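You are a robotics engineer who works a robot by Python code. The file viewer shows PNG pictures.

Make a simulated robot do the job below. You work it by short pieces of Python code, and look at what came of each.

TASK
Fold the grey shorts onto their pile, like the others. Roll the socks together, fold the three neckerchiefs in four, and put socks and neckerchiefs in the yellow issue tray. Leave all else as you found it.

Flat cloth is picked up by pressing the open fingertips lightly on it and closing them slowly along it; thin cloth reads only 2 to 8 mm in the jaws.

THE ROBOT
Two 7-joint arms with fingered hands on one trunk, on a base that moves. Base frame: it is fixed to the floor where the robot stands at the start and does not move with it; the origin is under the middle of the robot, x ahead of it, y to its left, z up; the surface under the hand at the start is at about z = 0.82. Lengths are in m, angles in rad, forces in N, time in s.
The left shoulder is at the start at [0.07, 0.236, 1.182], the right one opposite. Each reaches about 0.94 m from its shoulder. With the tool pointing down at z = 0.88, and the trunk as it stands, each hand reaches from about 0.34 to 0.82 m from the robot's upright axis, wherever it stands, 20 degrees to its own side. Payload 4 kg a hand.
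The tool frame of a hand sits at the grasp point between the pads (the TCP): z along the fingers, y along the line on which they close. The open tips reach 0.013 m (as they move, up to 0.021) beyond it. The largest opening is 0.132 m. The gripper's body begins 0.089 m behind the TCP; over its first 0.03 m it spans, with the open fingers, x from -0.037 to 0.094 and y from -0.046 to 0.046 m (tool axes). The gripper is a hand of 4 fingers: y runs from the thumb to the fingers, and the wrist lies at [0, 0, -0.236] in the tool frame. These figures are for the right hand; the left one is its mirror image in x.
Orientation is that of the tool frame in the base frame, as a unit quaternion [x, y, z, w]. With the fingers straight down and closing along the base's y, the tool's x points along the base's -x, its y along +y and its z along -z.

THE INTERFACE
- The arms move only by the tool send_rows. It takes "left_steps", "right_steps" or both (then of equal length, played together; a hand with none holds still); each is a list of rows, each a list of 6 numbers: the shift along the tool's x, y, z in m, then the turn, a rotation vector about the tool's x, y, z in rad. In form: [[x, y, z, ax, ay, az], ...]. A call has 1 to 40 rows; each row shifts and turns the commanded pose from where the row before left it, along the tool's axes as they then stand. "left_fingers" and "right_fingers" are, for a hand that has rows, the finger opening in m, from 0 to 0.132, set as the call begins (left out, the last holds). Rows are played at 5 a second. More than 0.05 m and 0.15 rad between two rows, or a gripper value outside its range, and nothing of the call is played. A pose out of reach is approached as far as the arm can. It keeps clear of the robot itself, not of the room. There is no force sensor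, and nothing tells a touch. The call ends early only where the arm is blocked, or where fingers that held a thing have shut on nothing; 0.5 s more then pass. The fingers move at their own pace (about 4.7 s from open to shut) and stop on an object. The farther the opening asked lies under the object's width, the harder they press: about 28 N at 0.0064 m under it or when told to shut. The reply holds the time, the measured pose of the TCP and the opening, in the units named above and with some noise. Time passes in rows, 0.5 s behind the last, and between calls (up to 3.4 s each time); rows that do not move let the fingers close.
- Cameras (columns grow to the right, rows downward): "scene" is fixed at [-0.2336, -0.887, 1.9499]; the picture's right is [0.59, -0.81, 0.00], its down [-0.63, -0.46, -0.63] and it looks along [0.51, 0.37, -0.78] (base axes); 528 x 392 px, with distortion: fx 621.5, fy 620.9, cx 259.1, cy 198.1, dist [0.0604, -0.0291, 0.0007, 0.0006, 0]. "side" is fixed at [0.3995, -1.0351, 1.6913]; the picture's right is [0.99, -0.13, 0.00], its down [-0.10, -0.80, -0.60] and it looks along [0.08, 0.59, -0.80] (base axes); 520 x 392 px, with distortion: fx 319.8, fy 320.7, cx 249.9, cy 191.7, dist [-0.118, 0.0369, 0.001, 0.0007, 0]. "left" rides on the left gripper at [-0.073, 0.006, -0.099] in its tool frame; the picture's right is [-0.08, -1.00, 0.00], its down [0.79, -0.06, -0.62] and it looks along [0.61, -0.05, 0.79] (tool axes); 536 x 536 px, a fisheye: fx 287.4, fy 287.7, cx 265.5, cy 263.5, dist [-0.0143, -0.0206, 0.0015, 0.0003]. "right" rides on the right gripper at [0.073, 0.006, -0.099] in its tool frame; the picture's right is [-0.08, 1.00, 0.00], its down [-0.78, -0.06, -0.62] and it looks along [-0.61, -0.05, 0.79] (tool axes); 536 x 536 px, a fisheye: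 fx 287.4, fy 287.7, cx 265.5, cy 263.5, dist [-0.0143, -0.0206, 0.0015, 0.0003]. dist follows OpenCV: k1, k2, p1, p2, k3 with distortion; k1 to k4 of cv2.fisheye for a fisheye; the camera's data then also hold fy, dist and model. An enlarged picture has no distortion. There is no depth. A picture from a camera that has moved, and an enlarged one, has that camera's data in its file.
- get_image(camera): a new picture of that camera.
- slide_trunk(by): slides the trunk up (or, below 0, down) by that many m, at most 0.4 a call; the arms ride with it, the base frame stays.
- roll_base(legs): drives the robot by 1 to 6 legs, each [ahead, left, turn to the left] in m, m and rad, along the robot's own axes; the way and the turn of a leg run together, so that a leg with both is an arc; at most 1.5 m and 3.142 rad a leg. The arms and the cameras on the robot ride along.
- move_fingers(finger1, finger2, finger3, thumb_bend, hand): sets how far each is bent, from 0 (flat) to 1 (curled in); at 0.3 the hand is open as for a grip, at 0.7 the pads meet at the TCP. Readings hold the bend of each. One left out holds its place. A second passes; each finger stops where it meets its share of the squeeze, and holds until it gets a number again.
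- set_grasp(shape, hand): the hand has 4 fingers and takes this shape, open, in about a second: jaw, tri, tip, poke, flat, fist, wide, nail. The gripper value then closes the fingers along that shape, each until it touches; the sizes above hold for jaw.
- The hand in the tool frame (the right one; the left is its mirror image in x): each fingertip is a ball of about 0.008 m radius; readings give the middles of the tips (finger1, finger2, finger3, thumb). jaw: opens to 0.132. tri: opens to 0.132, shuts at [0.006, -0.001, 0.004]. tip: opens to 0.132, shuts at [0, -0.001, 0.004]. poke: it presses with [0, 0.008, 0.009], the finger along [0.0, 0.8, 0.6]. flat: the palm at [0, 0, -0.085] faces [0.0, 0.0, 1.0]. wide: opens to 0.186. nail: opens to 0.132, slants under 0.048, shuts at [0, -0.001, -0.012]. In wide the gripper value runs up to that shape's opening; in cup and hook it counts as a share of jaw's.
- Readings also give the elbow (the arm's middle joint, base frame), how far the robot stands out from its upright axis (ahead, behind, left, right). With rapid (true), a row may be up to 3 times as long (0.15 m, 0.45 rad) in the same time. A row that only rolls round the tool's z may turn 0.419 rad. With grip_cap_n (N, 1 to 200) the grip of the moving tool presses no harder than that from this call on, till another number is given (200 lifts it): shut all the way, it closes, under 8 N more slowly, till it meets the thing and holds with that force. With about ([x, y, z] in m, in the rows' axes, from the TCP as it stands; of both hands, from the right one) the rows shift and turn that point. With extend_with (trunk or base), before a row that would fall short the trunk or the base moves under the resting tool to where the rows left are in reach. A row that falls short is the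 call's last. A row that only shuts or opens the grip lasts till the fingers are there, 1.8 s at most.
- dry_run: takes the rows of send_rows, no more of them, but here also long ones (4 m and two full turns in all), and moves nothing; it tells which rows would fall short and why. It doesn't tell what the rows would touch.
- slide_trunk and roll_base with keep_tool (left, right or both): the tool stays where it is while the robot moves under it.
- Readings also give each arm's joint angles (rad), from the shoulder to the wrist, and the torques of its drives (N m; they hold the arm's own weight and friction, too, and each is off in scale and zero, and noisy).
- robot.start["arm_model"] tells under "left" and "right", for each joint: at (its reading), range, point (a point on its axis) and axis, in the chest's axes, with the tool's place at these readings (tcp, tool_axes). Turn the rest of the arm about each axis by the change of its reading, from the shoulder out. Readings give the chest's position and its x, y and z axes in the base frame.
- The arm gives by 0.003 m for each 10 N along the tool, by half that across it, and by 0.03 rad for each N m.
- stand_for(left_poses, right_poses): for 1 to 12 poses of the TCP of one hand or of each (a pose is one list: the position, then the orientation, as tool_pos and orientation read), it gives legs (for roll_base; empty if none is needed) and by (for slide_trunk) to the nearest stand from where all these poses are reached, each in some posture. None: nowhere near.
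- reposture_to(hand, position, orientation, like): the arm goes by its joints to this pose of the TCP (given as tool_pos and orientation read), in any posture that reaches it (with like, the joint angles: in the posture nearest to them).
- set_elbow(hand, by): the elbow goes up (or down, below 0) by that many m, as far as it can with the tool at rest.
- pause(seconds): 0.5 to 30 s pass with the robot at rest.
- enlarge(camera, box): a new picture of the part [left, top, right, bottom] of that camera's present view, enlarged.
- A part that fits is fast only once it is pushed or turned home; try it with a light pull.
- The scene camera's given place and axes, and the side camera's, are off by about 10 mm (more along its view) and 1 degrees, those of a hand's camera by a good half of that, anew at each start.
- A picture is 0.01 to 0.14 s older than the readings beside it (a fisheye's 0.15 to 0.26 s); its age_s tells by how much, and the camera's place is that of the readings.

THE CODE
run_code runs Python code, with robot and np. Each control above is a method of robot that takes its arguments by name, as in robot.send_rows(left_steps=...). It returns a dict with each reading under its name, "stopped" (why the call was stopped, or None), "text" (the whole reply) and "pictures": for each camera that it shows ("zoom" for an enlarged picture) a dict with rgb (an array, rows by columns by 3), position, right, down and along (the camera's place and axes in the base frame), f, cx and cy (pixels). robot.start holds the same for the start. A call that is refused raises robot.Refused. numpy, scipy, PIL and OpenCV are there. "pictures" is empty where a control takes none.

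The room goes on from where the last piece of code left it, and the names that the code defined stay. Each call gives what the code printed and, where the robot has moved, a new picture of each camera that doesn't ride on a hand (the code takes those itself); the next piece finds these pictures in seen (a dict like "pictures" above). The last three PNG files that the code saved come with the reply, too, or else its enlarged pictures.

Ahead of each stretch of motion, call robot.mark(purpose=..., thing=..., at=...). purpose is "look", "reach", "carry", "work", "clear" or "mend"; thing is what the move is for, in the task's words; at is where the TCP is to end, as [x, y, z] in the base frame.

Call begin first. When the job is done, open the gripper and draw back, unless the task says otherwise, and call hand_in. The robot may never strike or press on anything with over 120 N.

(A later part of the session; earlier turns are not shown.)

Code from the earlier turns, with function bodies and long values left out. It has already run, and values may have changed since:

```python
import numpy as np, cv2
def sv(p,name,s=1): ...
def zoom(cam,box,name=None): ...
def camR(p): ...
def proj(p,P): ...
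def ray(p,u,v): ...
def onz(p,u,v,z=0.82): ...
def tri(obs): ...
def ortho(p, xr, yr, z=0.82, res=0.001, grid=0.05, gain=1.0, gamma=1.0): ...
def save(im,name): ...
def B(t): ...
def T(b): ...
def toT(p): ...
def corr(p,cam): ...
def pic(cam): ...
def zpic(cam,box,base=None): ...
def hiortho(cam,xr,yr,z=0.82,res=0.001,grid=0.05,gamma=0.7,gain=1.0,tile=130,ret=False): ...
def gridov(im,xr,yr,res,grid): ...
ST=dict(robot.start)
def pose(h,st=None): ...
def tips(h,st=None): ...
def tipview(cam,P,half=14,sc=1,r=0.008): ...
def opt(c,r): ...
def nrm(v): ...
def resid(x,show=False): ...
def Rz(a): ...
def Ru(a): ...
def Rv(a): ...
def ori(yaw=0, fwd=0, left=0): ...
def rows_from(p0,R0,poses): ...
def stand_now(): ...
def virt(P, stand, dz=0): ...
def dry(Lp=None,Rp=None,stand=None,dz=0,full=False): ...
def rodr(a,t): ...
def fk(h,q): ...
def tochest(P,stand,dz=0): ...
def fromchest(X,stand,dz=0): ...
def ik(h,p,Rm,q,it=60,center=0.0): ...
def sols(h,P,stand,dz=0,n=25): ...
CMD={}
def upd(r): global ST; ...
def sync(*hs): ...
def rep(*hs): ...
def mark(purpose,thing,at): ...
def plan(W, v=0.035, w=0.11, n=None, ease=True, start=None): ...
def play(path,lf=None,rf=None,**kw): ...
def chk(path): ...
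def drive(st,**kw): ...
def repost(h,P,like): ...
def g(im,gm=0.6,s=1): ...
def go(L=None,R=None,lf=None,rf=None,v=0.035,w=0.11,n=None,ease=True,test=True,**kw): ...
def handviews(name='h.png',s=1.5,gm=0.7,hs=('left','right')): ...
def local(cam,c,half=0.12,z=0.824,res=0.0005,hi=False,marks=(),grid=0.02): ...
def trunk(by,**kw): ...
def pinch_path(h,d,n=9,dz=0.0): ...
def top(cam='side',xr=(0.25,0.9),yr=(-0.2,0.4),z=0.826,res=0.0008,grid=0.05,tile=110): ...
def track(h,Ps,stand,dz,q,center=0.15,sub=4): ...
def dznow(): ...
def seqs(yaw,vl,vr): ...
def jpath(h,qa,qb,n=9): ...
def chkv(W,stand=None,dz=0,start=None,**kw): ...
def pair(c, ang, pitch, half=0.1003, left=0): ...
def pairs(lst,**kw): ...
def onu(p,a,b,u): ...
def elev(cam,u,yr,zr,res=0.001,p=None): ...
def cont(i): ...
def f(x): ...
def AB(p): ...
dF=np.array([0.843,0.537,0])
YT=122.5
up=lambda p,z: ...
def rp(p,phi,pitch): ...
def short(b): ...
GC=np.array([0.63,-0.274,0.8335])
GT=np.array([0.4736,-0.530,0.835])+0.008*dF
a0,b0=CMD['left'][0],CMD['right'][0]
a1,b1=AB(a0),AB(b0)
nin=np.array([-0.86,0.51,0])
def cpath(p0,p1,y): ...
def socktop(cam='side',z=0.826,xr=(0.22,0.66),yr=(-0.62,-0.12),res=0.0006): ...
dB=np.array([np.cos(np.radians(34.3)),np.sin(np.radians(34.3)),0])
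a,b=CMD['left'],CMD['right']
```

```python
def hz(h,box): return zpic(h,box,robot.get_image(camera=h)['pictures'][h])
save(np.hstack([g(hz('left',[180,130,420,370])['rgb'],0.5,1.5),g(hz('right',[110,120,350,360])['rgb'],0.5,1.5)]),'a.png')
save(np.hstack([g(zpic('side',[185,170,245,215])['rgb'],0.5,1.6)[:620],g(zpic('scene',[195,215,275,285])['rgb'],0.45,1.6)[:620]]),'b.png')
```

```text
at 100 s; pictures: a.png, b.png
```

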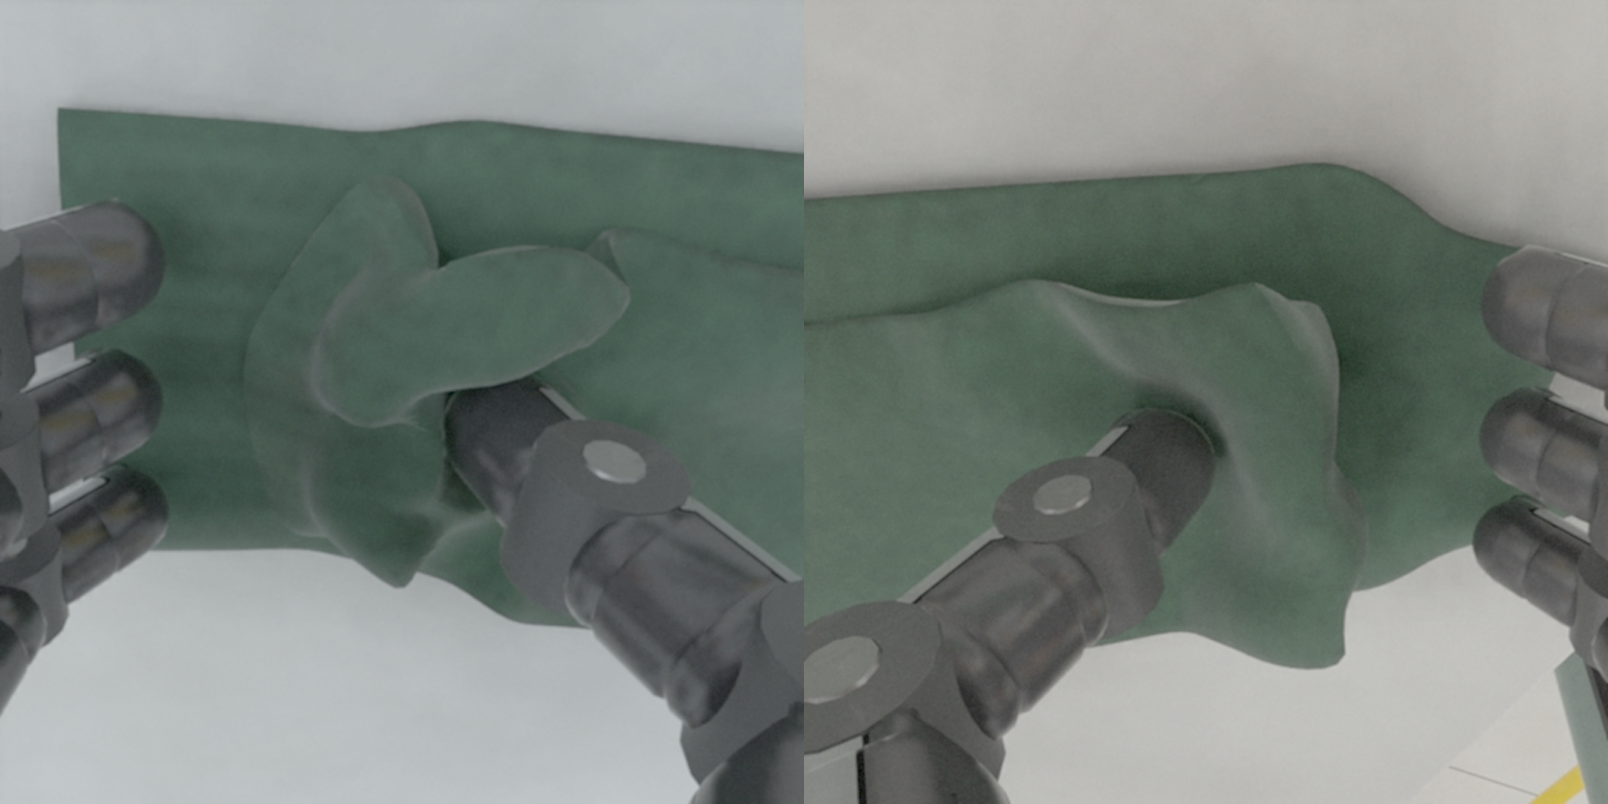

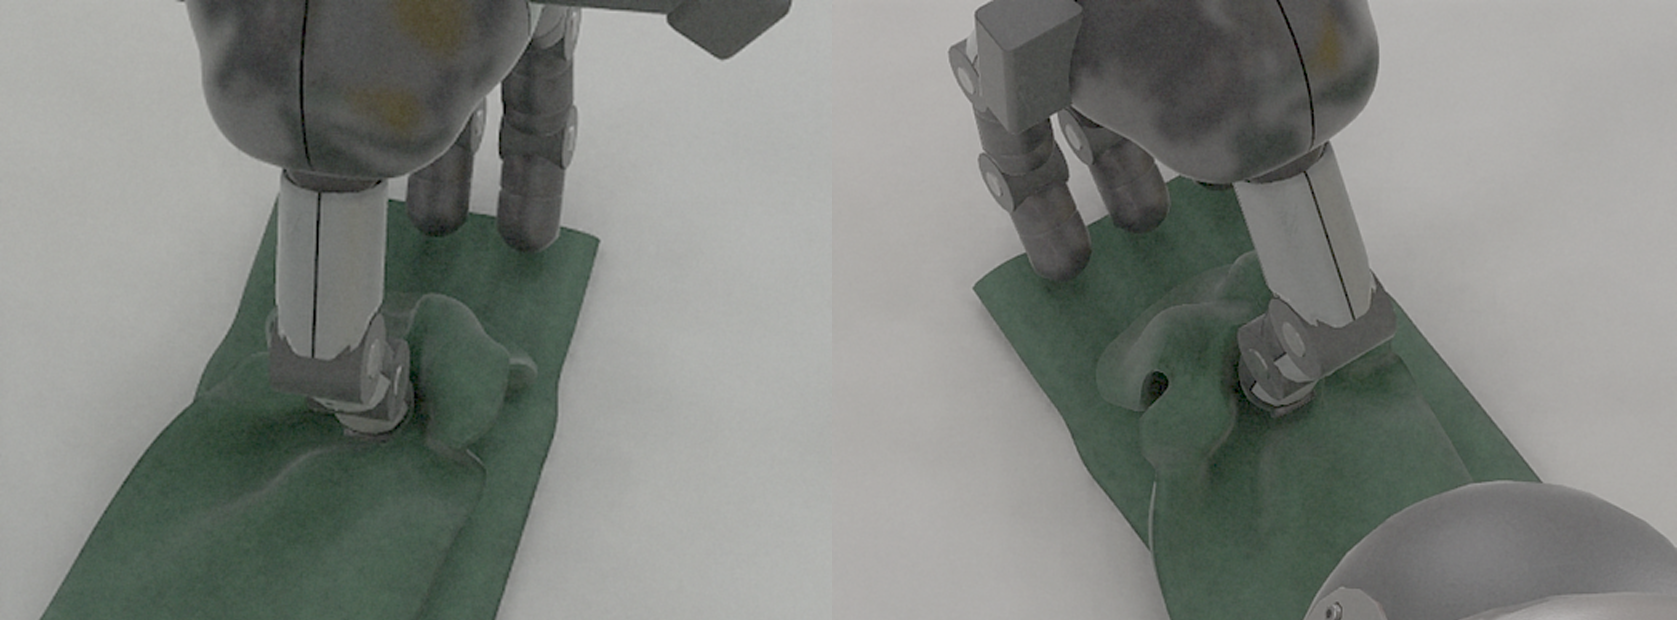

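```python
a,b=CMD['left'],CMD['right']
mark('work','socks',up(b[0],0.837))
pa=a[0]; pb=b[0]-0.004*dB+0.003*nin*-1
Lp=[(pa+[0,-0.0125*min(1,(i+1)/5),z-pa[2]],a[1]) for i,z in enumerate([0.846,0.848,0.848,0.847,0.844,0.840,0.837])]
Rp=[(up(b[0]+(pb-b[0])*min(1,(i+1)/4),z),b[1]) for i,z in enumerate([0.8435,0.8435,0.8435,0.842,0.84,0.838,0.8365])]
r=play({'left':Lp,'right':Rp},lf=0.017,rf=0.05); rep()
r=play({'left':pinch_path('left',(0,0.016,0),n=8),'right':pinch_path('right',0.02*dB,n=8)},lf=0.049,rf=0.001); rep()
print(ST['right_fingertips'],ST['right_bend'])
handviews()
```

```text
left p [ 0.475  -0.2521  0.8372] dev [0.3 0.7 0.2] rot [-0.004  0.001  0.002] w 0.0115 q [ 1.31  0.22 -1.91  1.51 -1.15 -0.23 -1.82] elb [0.41 0.   1.27]
right p [ 0.3304 -0.5049  0.838 ] dev [0.6 0.8 1.5] rot [ 0.004 -0.001 -0.002] w 0.0499 q [ 1.2   0.88 -1.96  2.14 -1.09 -0.55 -1.  ] elb [ 0.3  -0.77  1.27]
left p [ 0.4754 -0.236   0.8375] dev [0.7 0.8 0.5] rot [-0.006 -0.001  0.002] w 0.0479 q [ 1.32  0.26 -1.92  1.54 -1.14 -0.24 -1.84] elb [0.41 0.02 1.27]
right p [ 0.3464 -0.4935  0.8388] dev [0.1 0.9 2.3] rot [ 0.004 -0.001  0.001] w 0.0 q [ 1.21  0.83 -1.93  2.1  -1.12 -0.52 -0.98] elb [ 0.32 -0.75  1.27]
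[[0.0226, 0.0017, 0.0067], [0.0001, 0.0062, 0.0073], [-0.0221, 0.0024, 0.0058], [-0.0008, -0.016, 0.003]] [0.72, 0.7, 0.72, 0.66]
at 105 s; pictures: scene, side, h.png
```

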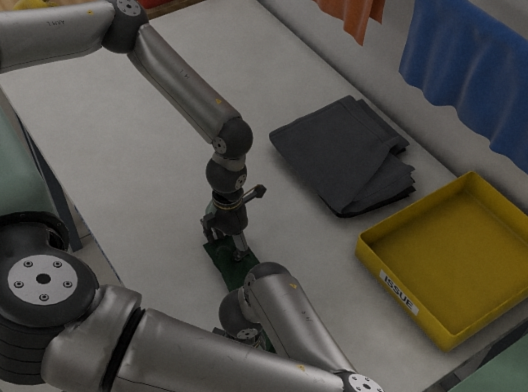

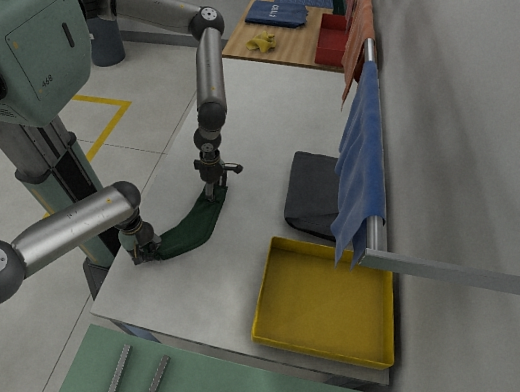

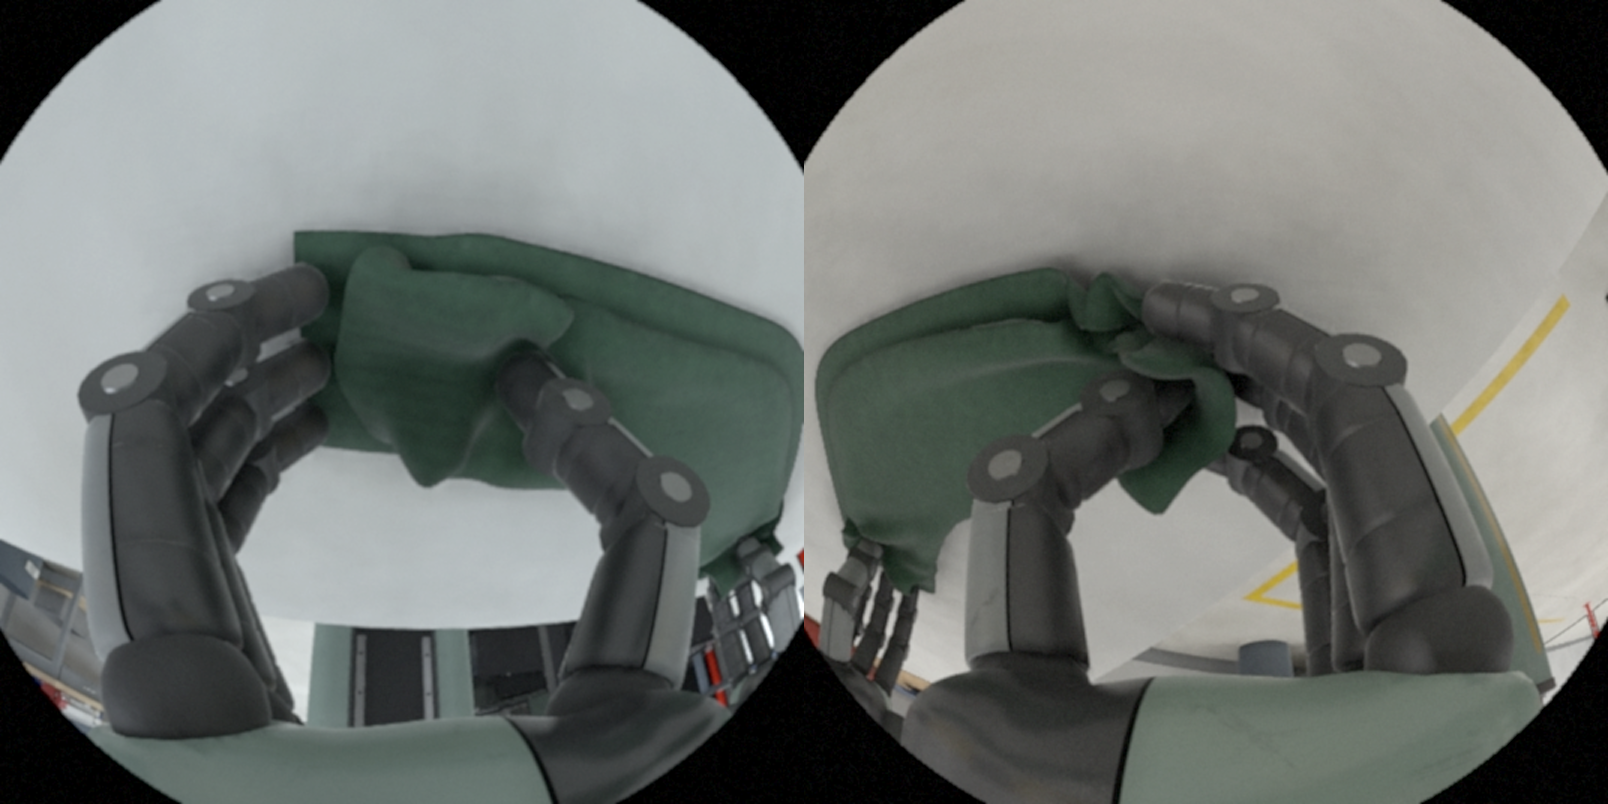

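```python
a,b=CMD['left'],CMD['right']; p0=b[0].copy(); PH=36
dR=Rz(PH)@[1,0,0]
mark('work','socks',up(p0+0.042*dR,0.853))
Lw=[(up(a[0]+[0,0.005,0],0.862),a[1]),(up(a[0]+[0,0.06,0],0.895),a[1]),(up(a[0]+[0,0.16,0],0.92),ori(0))]
Rw=[rp(up(p0+0.008*dR,0.858),PH,-14),rp(up(p0+0.028*dR,0.864),PH,-36),rp(up(p0+0.042*dR,0.853),PH,-52)]
print(chk(plan({'left':Lw,'right':Rw})))
r=go(Lw,Rw,w=0.1); rep()
def rollview(c,half=0.075):
    out=[]
    for cam in('side','scene'):
        p=pic(cam); w=proj(p,np.asarray(c)); s=p['f']*half/np.linalg.norm(np.asarray(c)-p['position']); H,W=p['rgb'].shape[:2]
        s=max(s,H/12)
        box=[max(0,w[0]-s*1.33),max(0,w[1]-s),min(W,w[0]+s*1.33),min(H,w[1]+s)]
        try: im=g(zpic(cam,box)['rgb'],0.45,1.5)
        except Exception: im=np.zeros((588,780,3),np.uint8)
        o=np.zeros((588,780,3),np.uint8); o[:min(588,im.shape[0]),:min(780,im.shape[1])]=im[:588,:780]; out.append(o)
    return np.hstack(out)
save(rollview(pose('right')[0]),'a.png'); handviews(gm=0.55)
```

```text
['every row is in reach']
NOT MOVED ['right hand would fall short: row 11 (row 11: joint 3, 5 at its end (1 is at the shoulder); short by 0.003 m and 0.035 rad; the last pose is in reach with the trunk moved by -0.15 m; with extend_with the robot looks for a place from which the rows are in reach)']
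Traceback (most recent call last):
  File "code54", line 8, in <module>
    r=go(Lw,Rw,w=0.1); rep()
  File "code19", line 7, in go
    if bad!=['every row is in reach']: print('NOT MOVED',bad); raise RuntimeError('dry run')
                                                               ^^^^^^^^^^^^^^^^^^^^^^^^^^^^^
RuntimeError: dry run
at 105 s; pictures: scene, side
```

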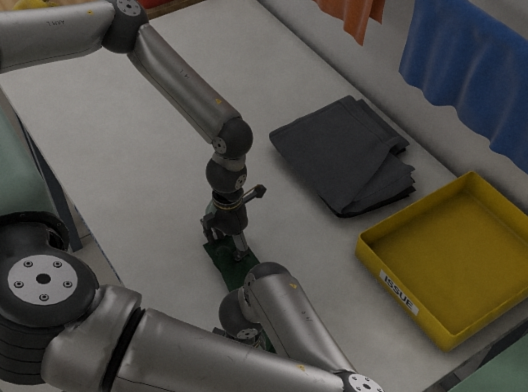

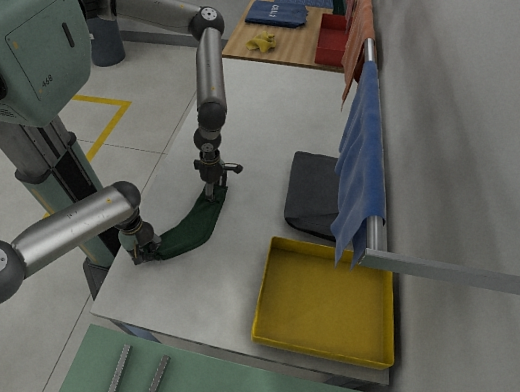

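```python
def rollview(c,half=0.075):
    out=[]
    for cam in('side','scene'):
        p=pic(cam); w=proj(p,np.asarray(c)); s=p['f']*half/np.linalg.norm(np.asarray(c)-p['position']); H,W=p['rgb'].shape[:2]
        s=max(s,H/12)
        box=[max(0,w[0]-s*1.33),max(0,w[1]-s),min(W,w[0]+s*1.33),min(H,w[1]+s)]
        try: im=g(zpic(cam,box)['rgb'],0.45,1.5)
        except Exception: im=np.zeros((588,780,3),np.uint8)
        o=np.zeros((588,780,3),np.uint8); o[:min(588,im.shape[0]),:min(780,im.shape[1])]=im[:588,:780]; out.append(o)
    return np.hstack(out)
Rw=[rp(up(p0+0.008*dR,0.858),PH,-13),rp(up(p0+0.028*dR,0.864),PH,-32),rp(up(p0+0.042*dR,0.853),PH,-46)]
r=go(Lw,Rw,w=0.1); rep()
save(rollview(pose('right')[0]),'a.png'); handviews(gm=0.55)
```

```text
left p [ 0.4748 -0.0751  0.9194] dev [ 0.1  1.7 -0.6] rot [-0.001  0.004  0.003] w 0.049 q [ 1.5   0.73 -1.9   1.89 -1.22 -0.17 -2.  ] elb [0.36 0.16 1.34]
right p [ 0.3798 -0.4687  0.8515] dev [-0.5  1.  -1.5] rot [ 0.001 -0.007 -0.002] w 0.0 q [ 1.41 -0.05 -2.46  1.19 -1.39  0.61 -1.1 ] elb [ 0.42 -0.48  1.29]
at 108 s; pictures: scene, side, a.png, h.png
```

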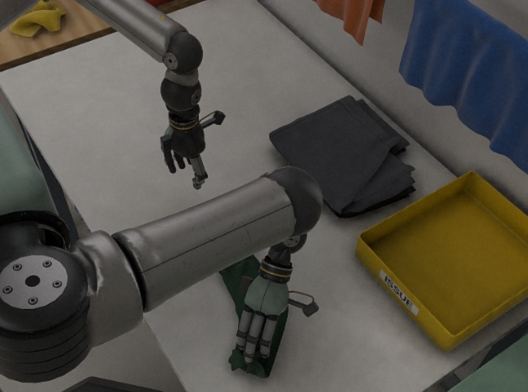

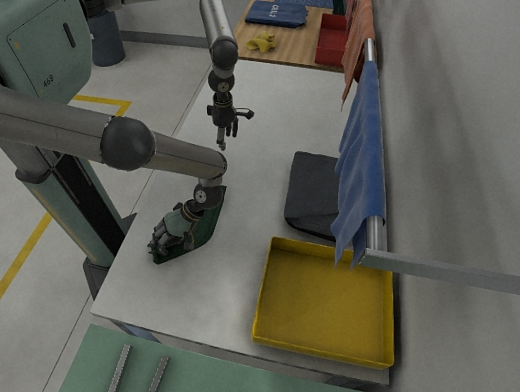

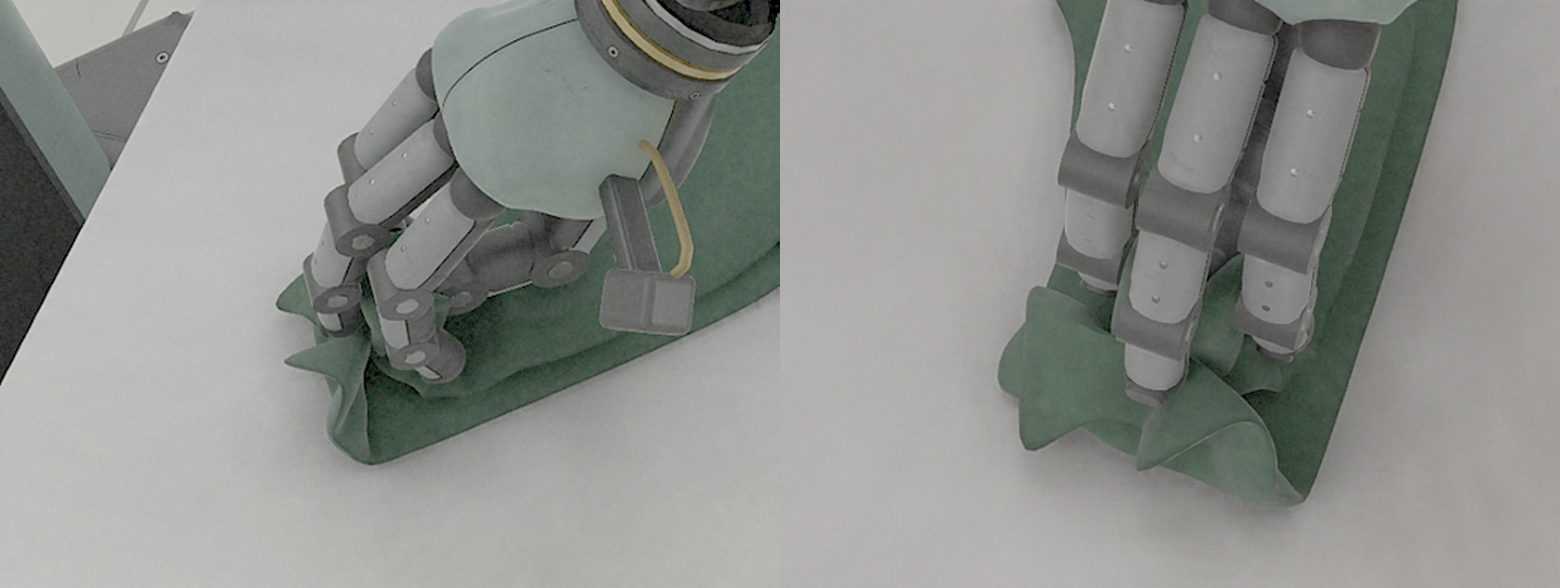

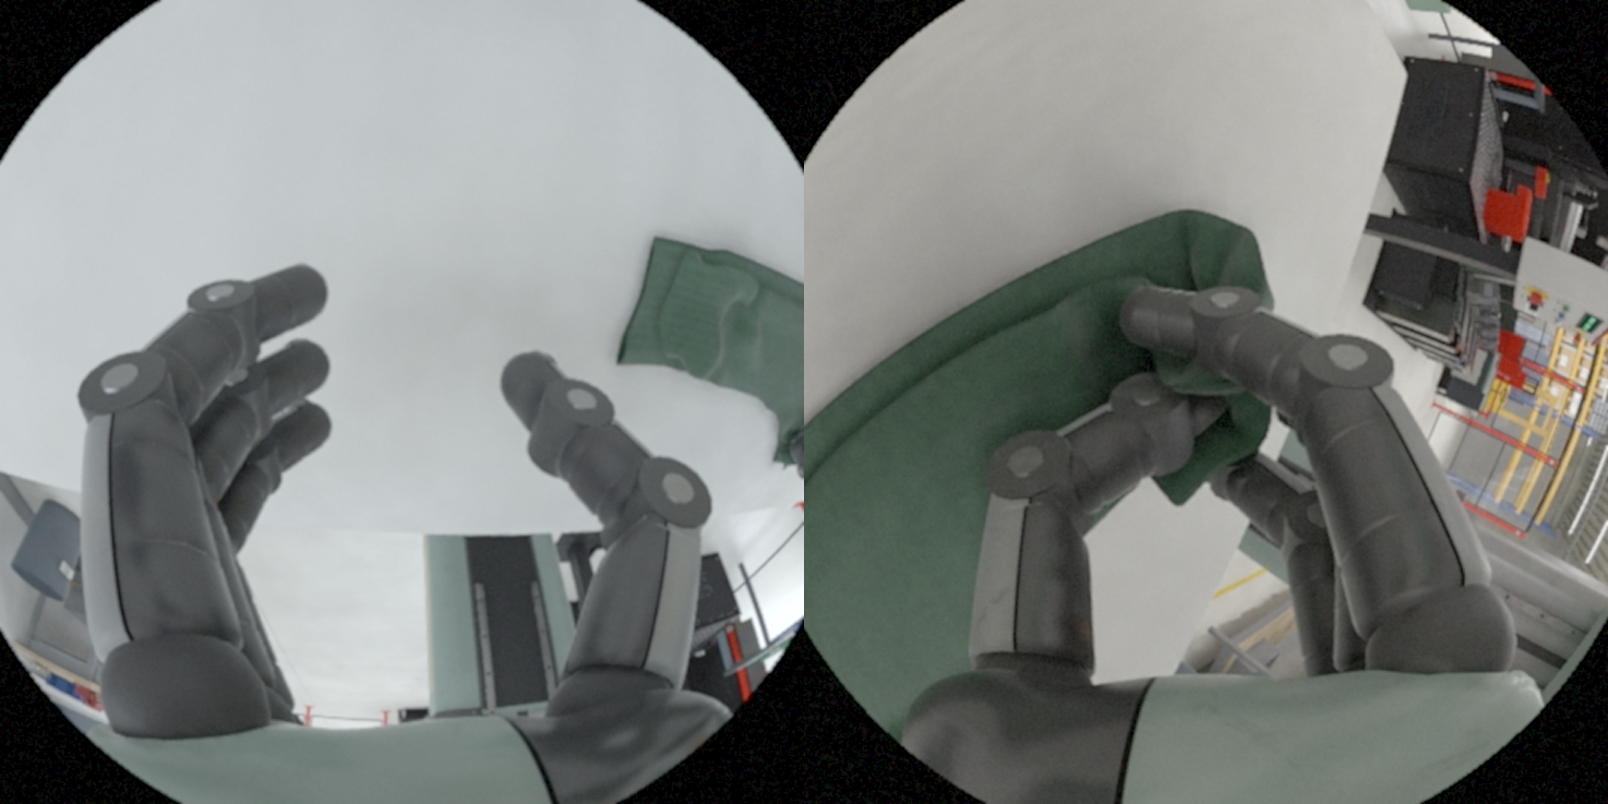

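```python
p1=CMD['right'][0].copy()
r=go(R=[rp(up(p1+0.002*dR,0.859),PH,-44)],rf=0.03,n=5,ease=False)
r=go(R=[rp(up(p1+0.016*dR,0.866),PH,-34),rp(up(p1+0.004*dR,0.885),PH,-8)],rf=0.05); rep('right')
save(rollview(up(p1,0.835)),'a.png'); handviews(gm=0.55)
```

```text
right p [ 0.3832 -0.4673  0.8836] dev [-0.3  0.  -1.4] rot [-0.006 -0.005 -0.002] w 0.0504 q [ 1.57  0.55 -2.17  2.02 -1.12 -0.16 -0.78] elb [ 0.39 -0.68  1.34]
at 112 s; pictures: scene, side, a.png, h.png
```

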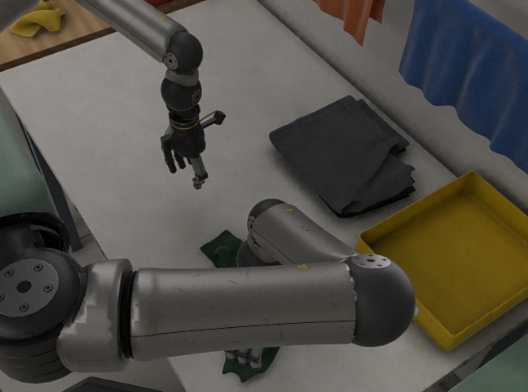

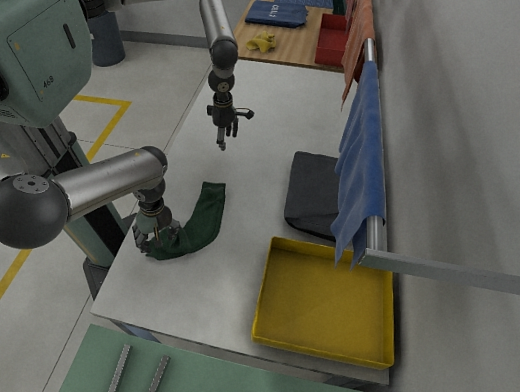

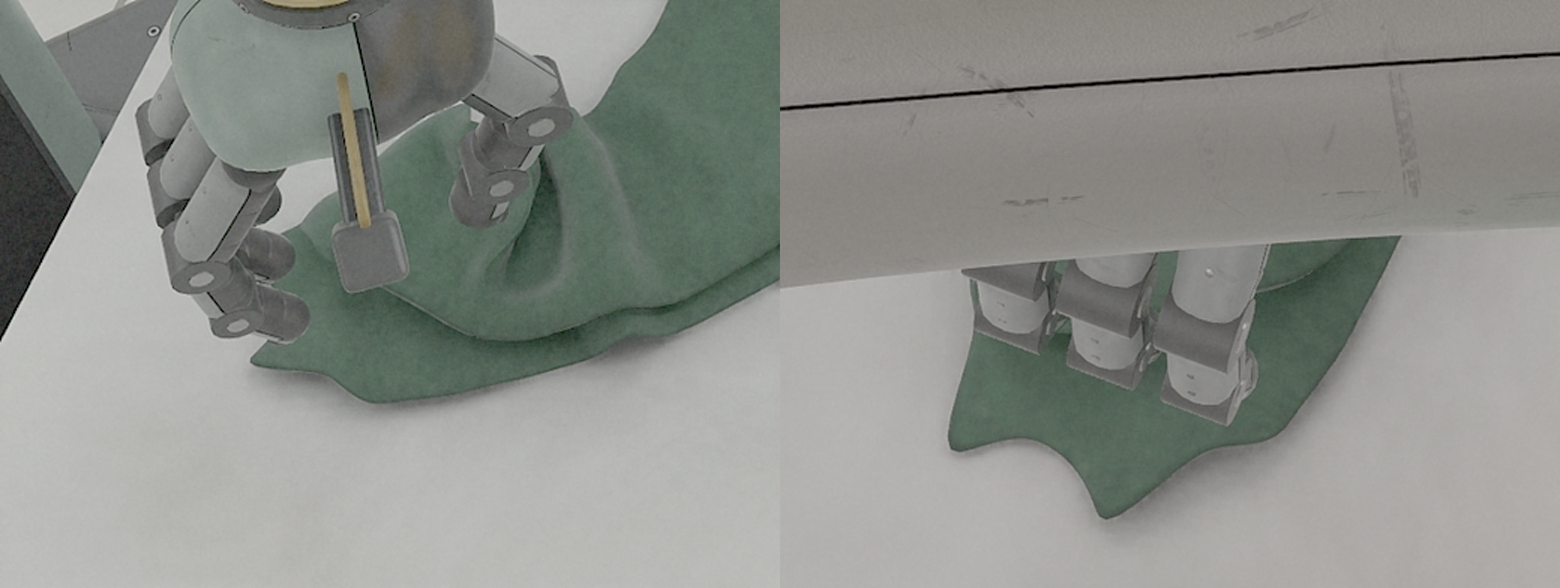

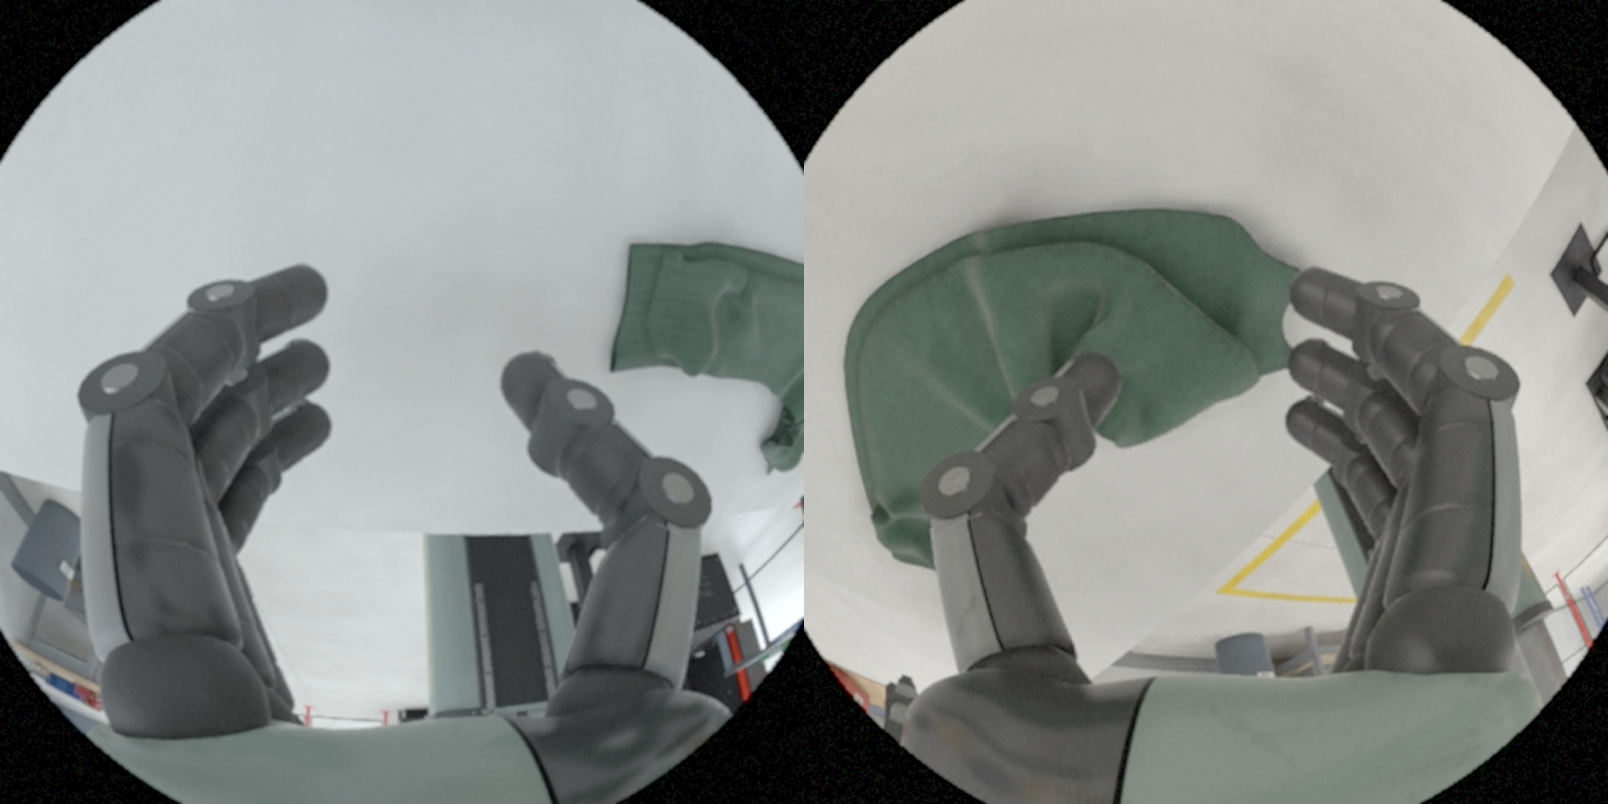

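```python
kw=dict(xr=(0.26,0.58),yr=(-0.58,-0.14),res=0.0006)
save(np.vstack([np.hstack([socktop('side',**kw),socktop('right',**kw)]),np.hstack([socktop('left',**kw),socktop('scene',**kw)])]),'a.png')
print(tips('right'))
```

```text
[[ 0.3695 -0.5061  0.8842]
 [ 0.3555 -0.4866  0.8838]
 [ 0.3423 -0.468   0.8833]
 [ 0.4121 -0.4471  0.8748]]
at 112 s; pictures: a.png
```

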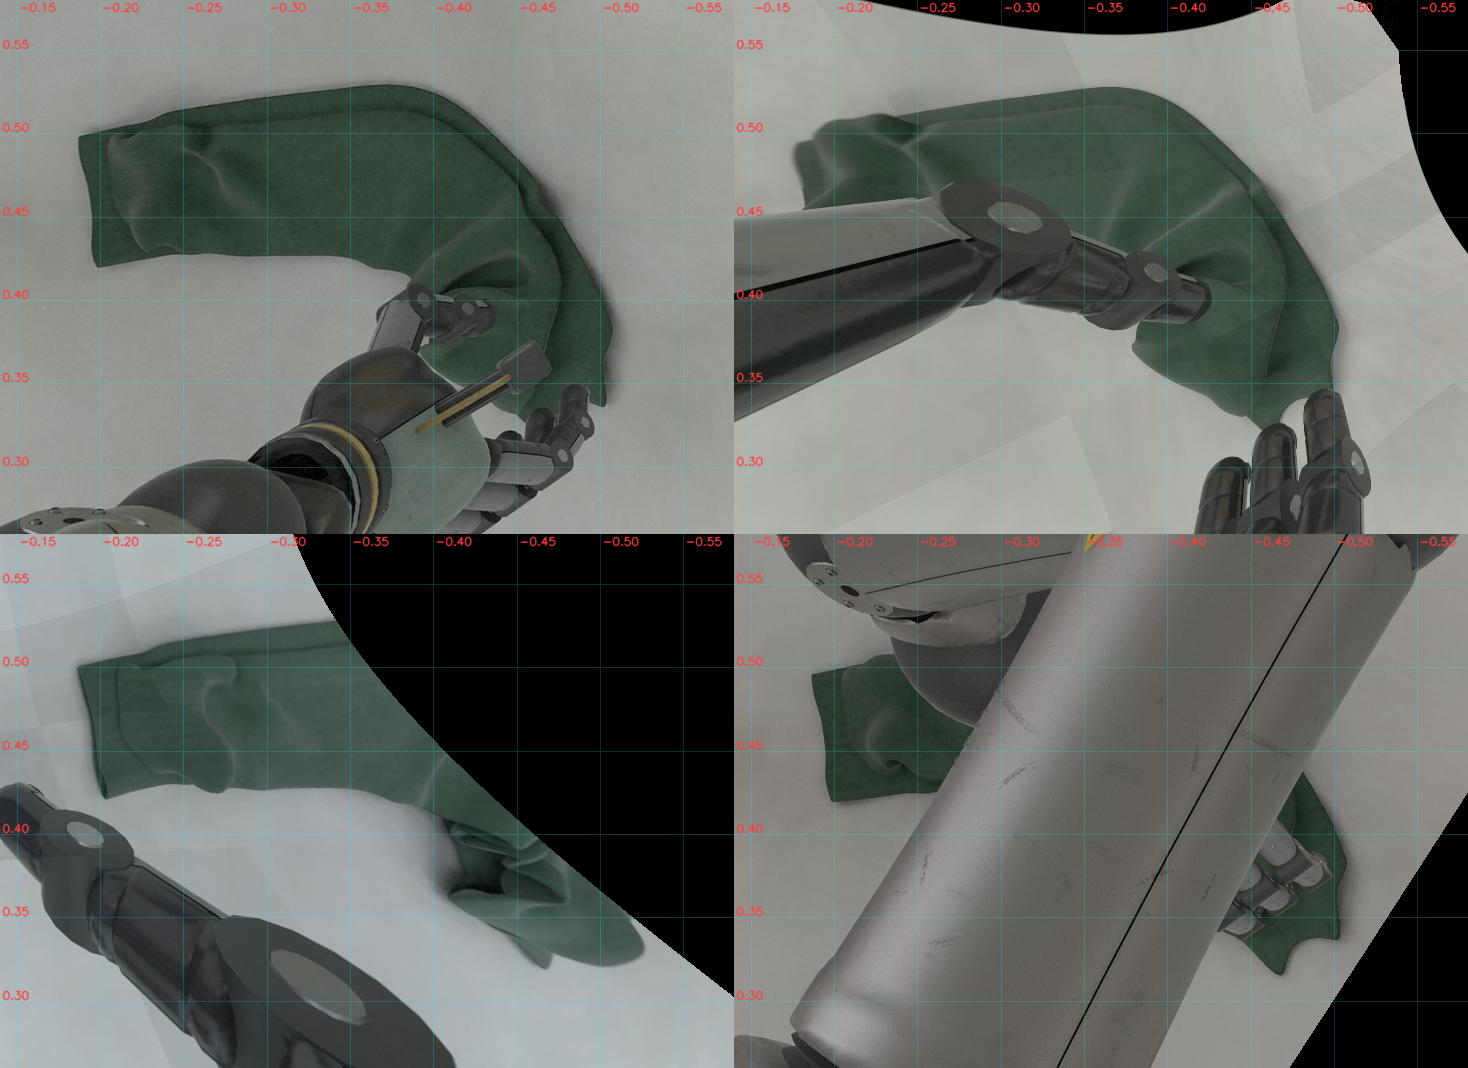

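```python
PH=37; dR=Rz(PH)@[1,0,0]
G=np.array([0.358,-0.458,0.8365])
mark('mend','socks',G)
r=go(R=[rp(up(G-0.004*dR,0.868),PH,0),rp(up(G,0.848),PH,0),rp(G,PH,0)],v=0.015); rep('right')
r=play({'right':pinch_path('right',0.012*dR,n=8)},rf=0.005); rep('right'); print(ST['right_fingertips'],ST['right_bend'])
save(rollview(up(G,0.835)),'a.png'); handviews(gm=0.55)
```

```text
right p [ 0.3579 -0.4576  0.8379] dev [-0.1  0.4  1.4] rot [ 0.004 -0.007  0.001] w 0.0506 q [ 1.4   0.64 -2.16  2.07 -0.99 -0.45 -0.88] elb [ 0.37 -0.7   1.3 ]
right p [ 0.3668 -0.4505  0.8371] dev [-0.7  0.2  0.6] rot [ 0.003 -0.005  0.001] w 0.0056 q [ 1.4   0.61 -2.15  2.04 -1.   -0.43 -0.88] elb [ 0.37 -0.7   1.3 ]
[[0.0226, 0.0075, 0.0036], [0.0005, 0.0119, 0.0059], [-0.0232, 0.0071, 0.0038], [-0.0004, -0.0091, 0.0009]] [0.7, 0.68, 0.71, 0.68]
at 116 s; pictures: scene, side, a.png, h.png
```

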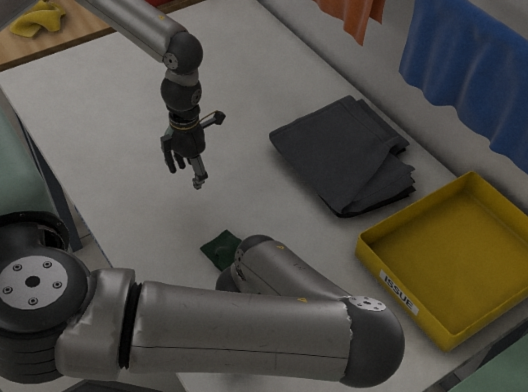

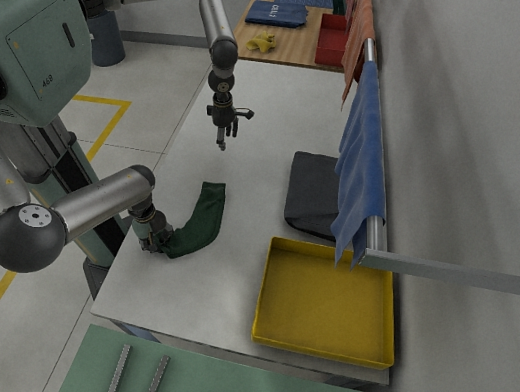

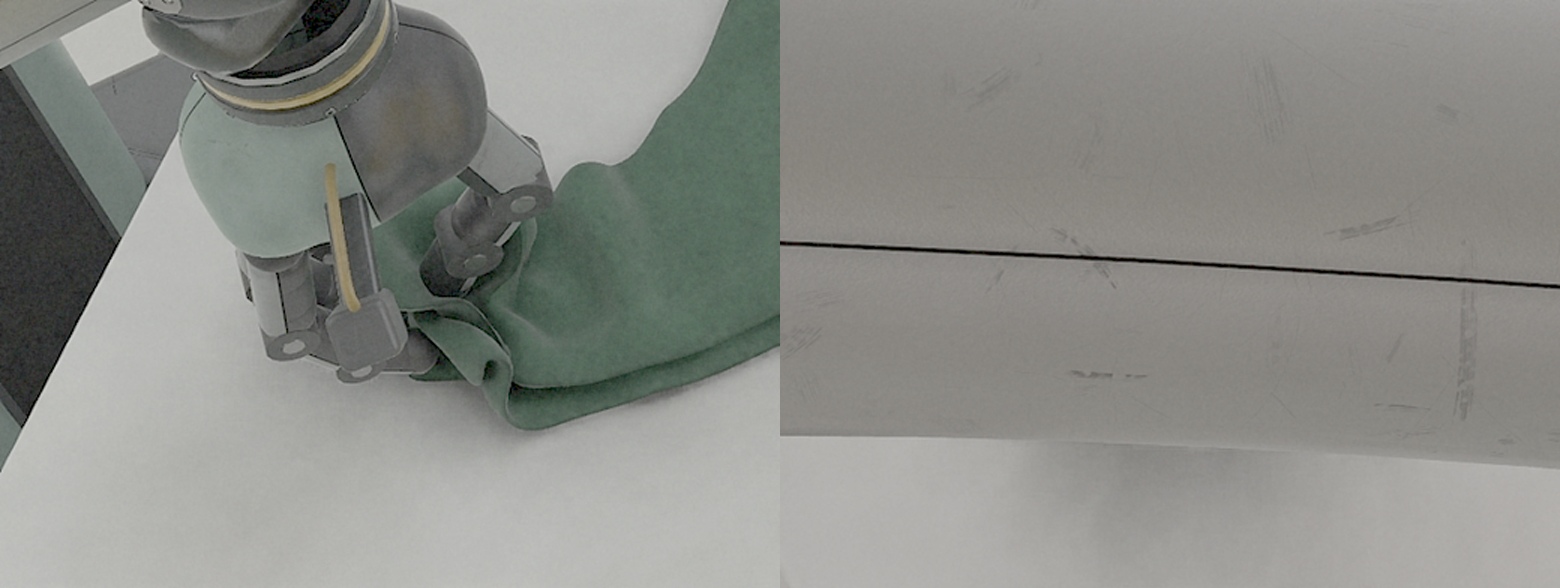

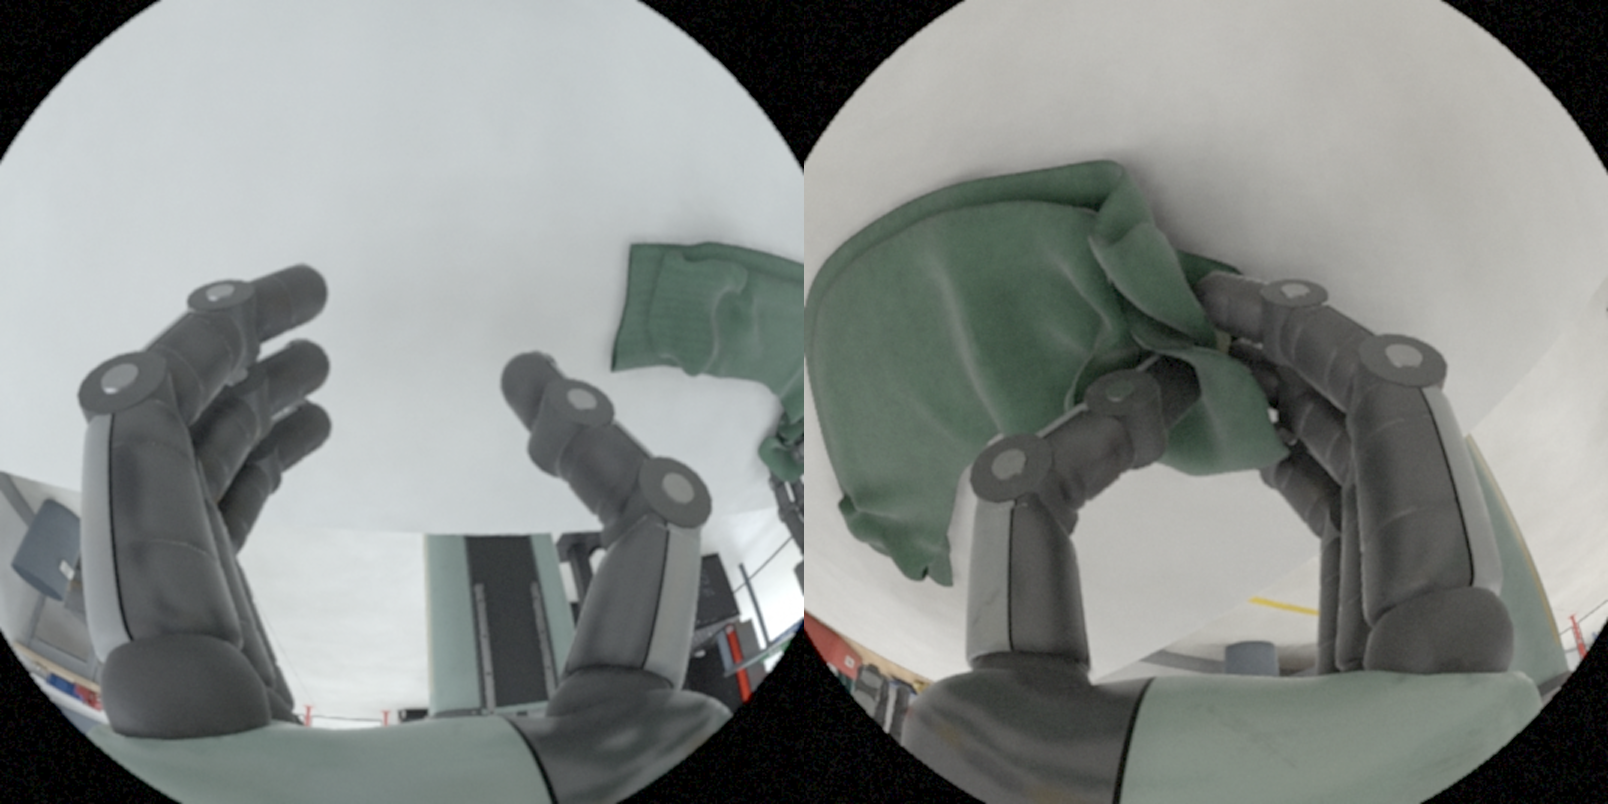

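```python
def fingers(h,f1=None,f2=None,f3=None,th=None):
    kw={k:v for k,v in dict(finger1=f1,finger2=f2,finger3=f3,thumb_bend=th).items() if v is not None}
    return upd(robot.move_fingers(hand=h,**kw))
fingers('right',0.705,0.73,0.705,0.72); print(ST['right_fingertips'],ST['right_bend'],ST['right_grip_width'])
p0=CMD['right'][0].copy(); d2=Rz(42)@[1,0,0]
mark('work','socks',up(p0+0.075*d2,0.86))
r=go(R=[rp(up(p0-0.016*dR,0.858),PH,8),rp(up(p0-0.004*dR,0.888),PH,0),rp(up(p0+0.04*d2,0.887),40,-14),rp(up(p0+0.075*d2,0.858),42,-25)],v=0.018); rep('right'); print(ST['right_fingertips'],ST['right_bend'])
save(rollview(up(p0+0.04*d2,0.835)),'a.png'); handviews(gm=0.55)
```

```text
[[0.0226, 0.0079, 0.0043], [0.0001, 0.0114, 0.0052], [-0.0226, 0.0074, 0.0045], [0.0001, -0.0085, 0.001]] [0.7, 0.68, 0.7, 0.69] 0.0137
right p [ 0.4231 -0.4002  0.8573] dev [-0.2  0.4 -0.7] rot [-0.    -0.004  0.002] w 0.014 q [ 1.47  0.09 -2.19  1.43 -1.29  0.23 -0.98] elb [ 0.43 -0.52  1.31]
[[0.0234, 0.0077, 0.0058], [-0.0002, 0.0104, 0.0051], [-0.0226, 0.0074, 0.0045], [-0.0005, -0.0091, 0.0026]] [0.7, 0.69, 0.7, 0.7]
at 120 s; pictures: scene, side, a.png, h.png
```

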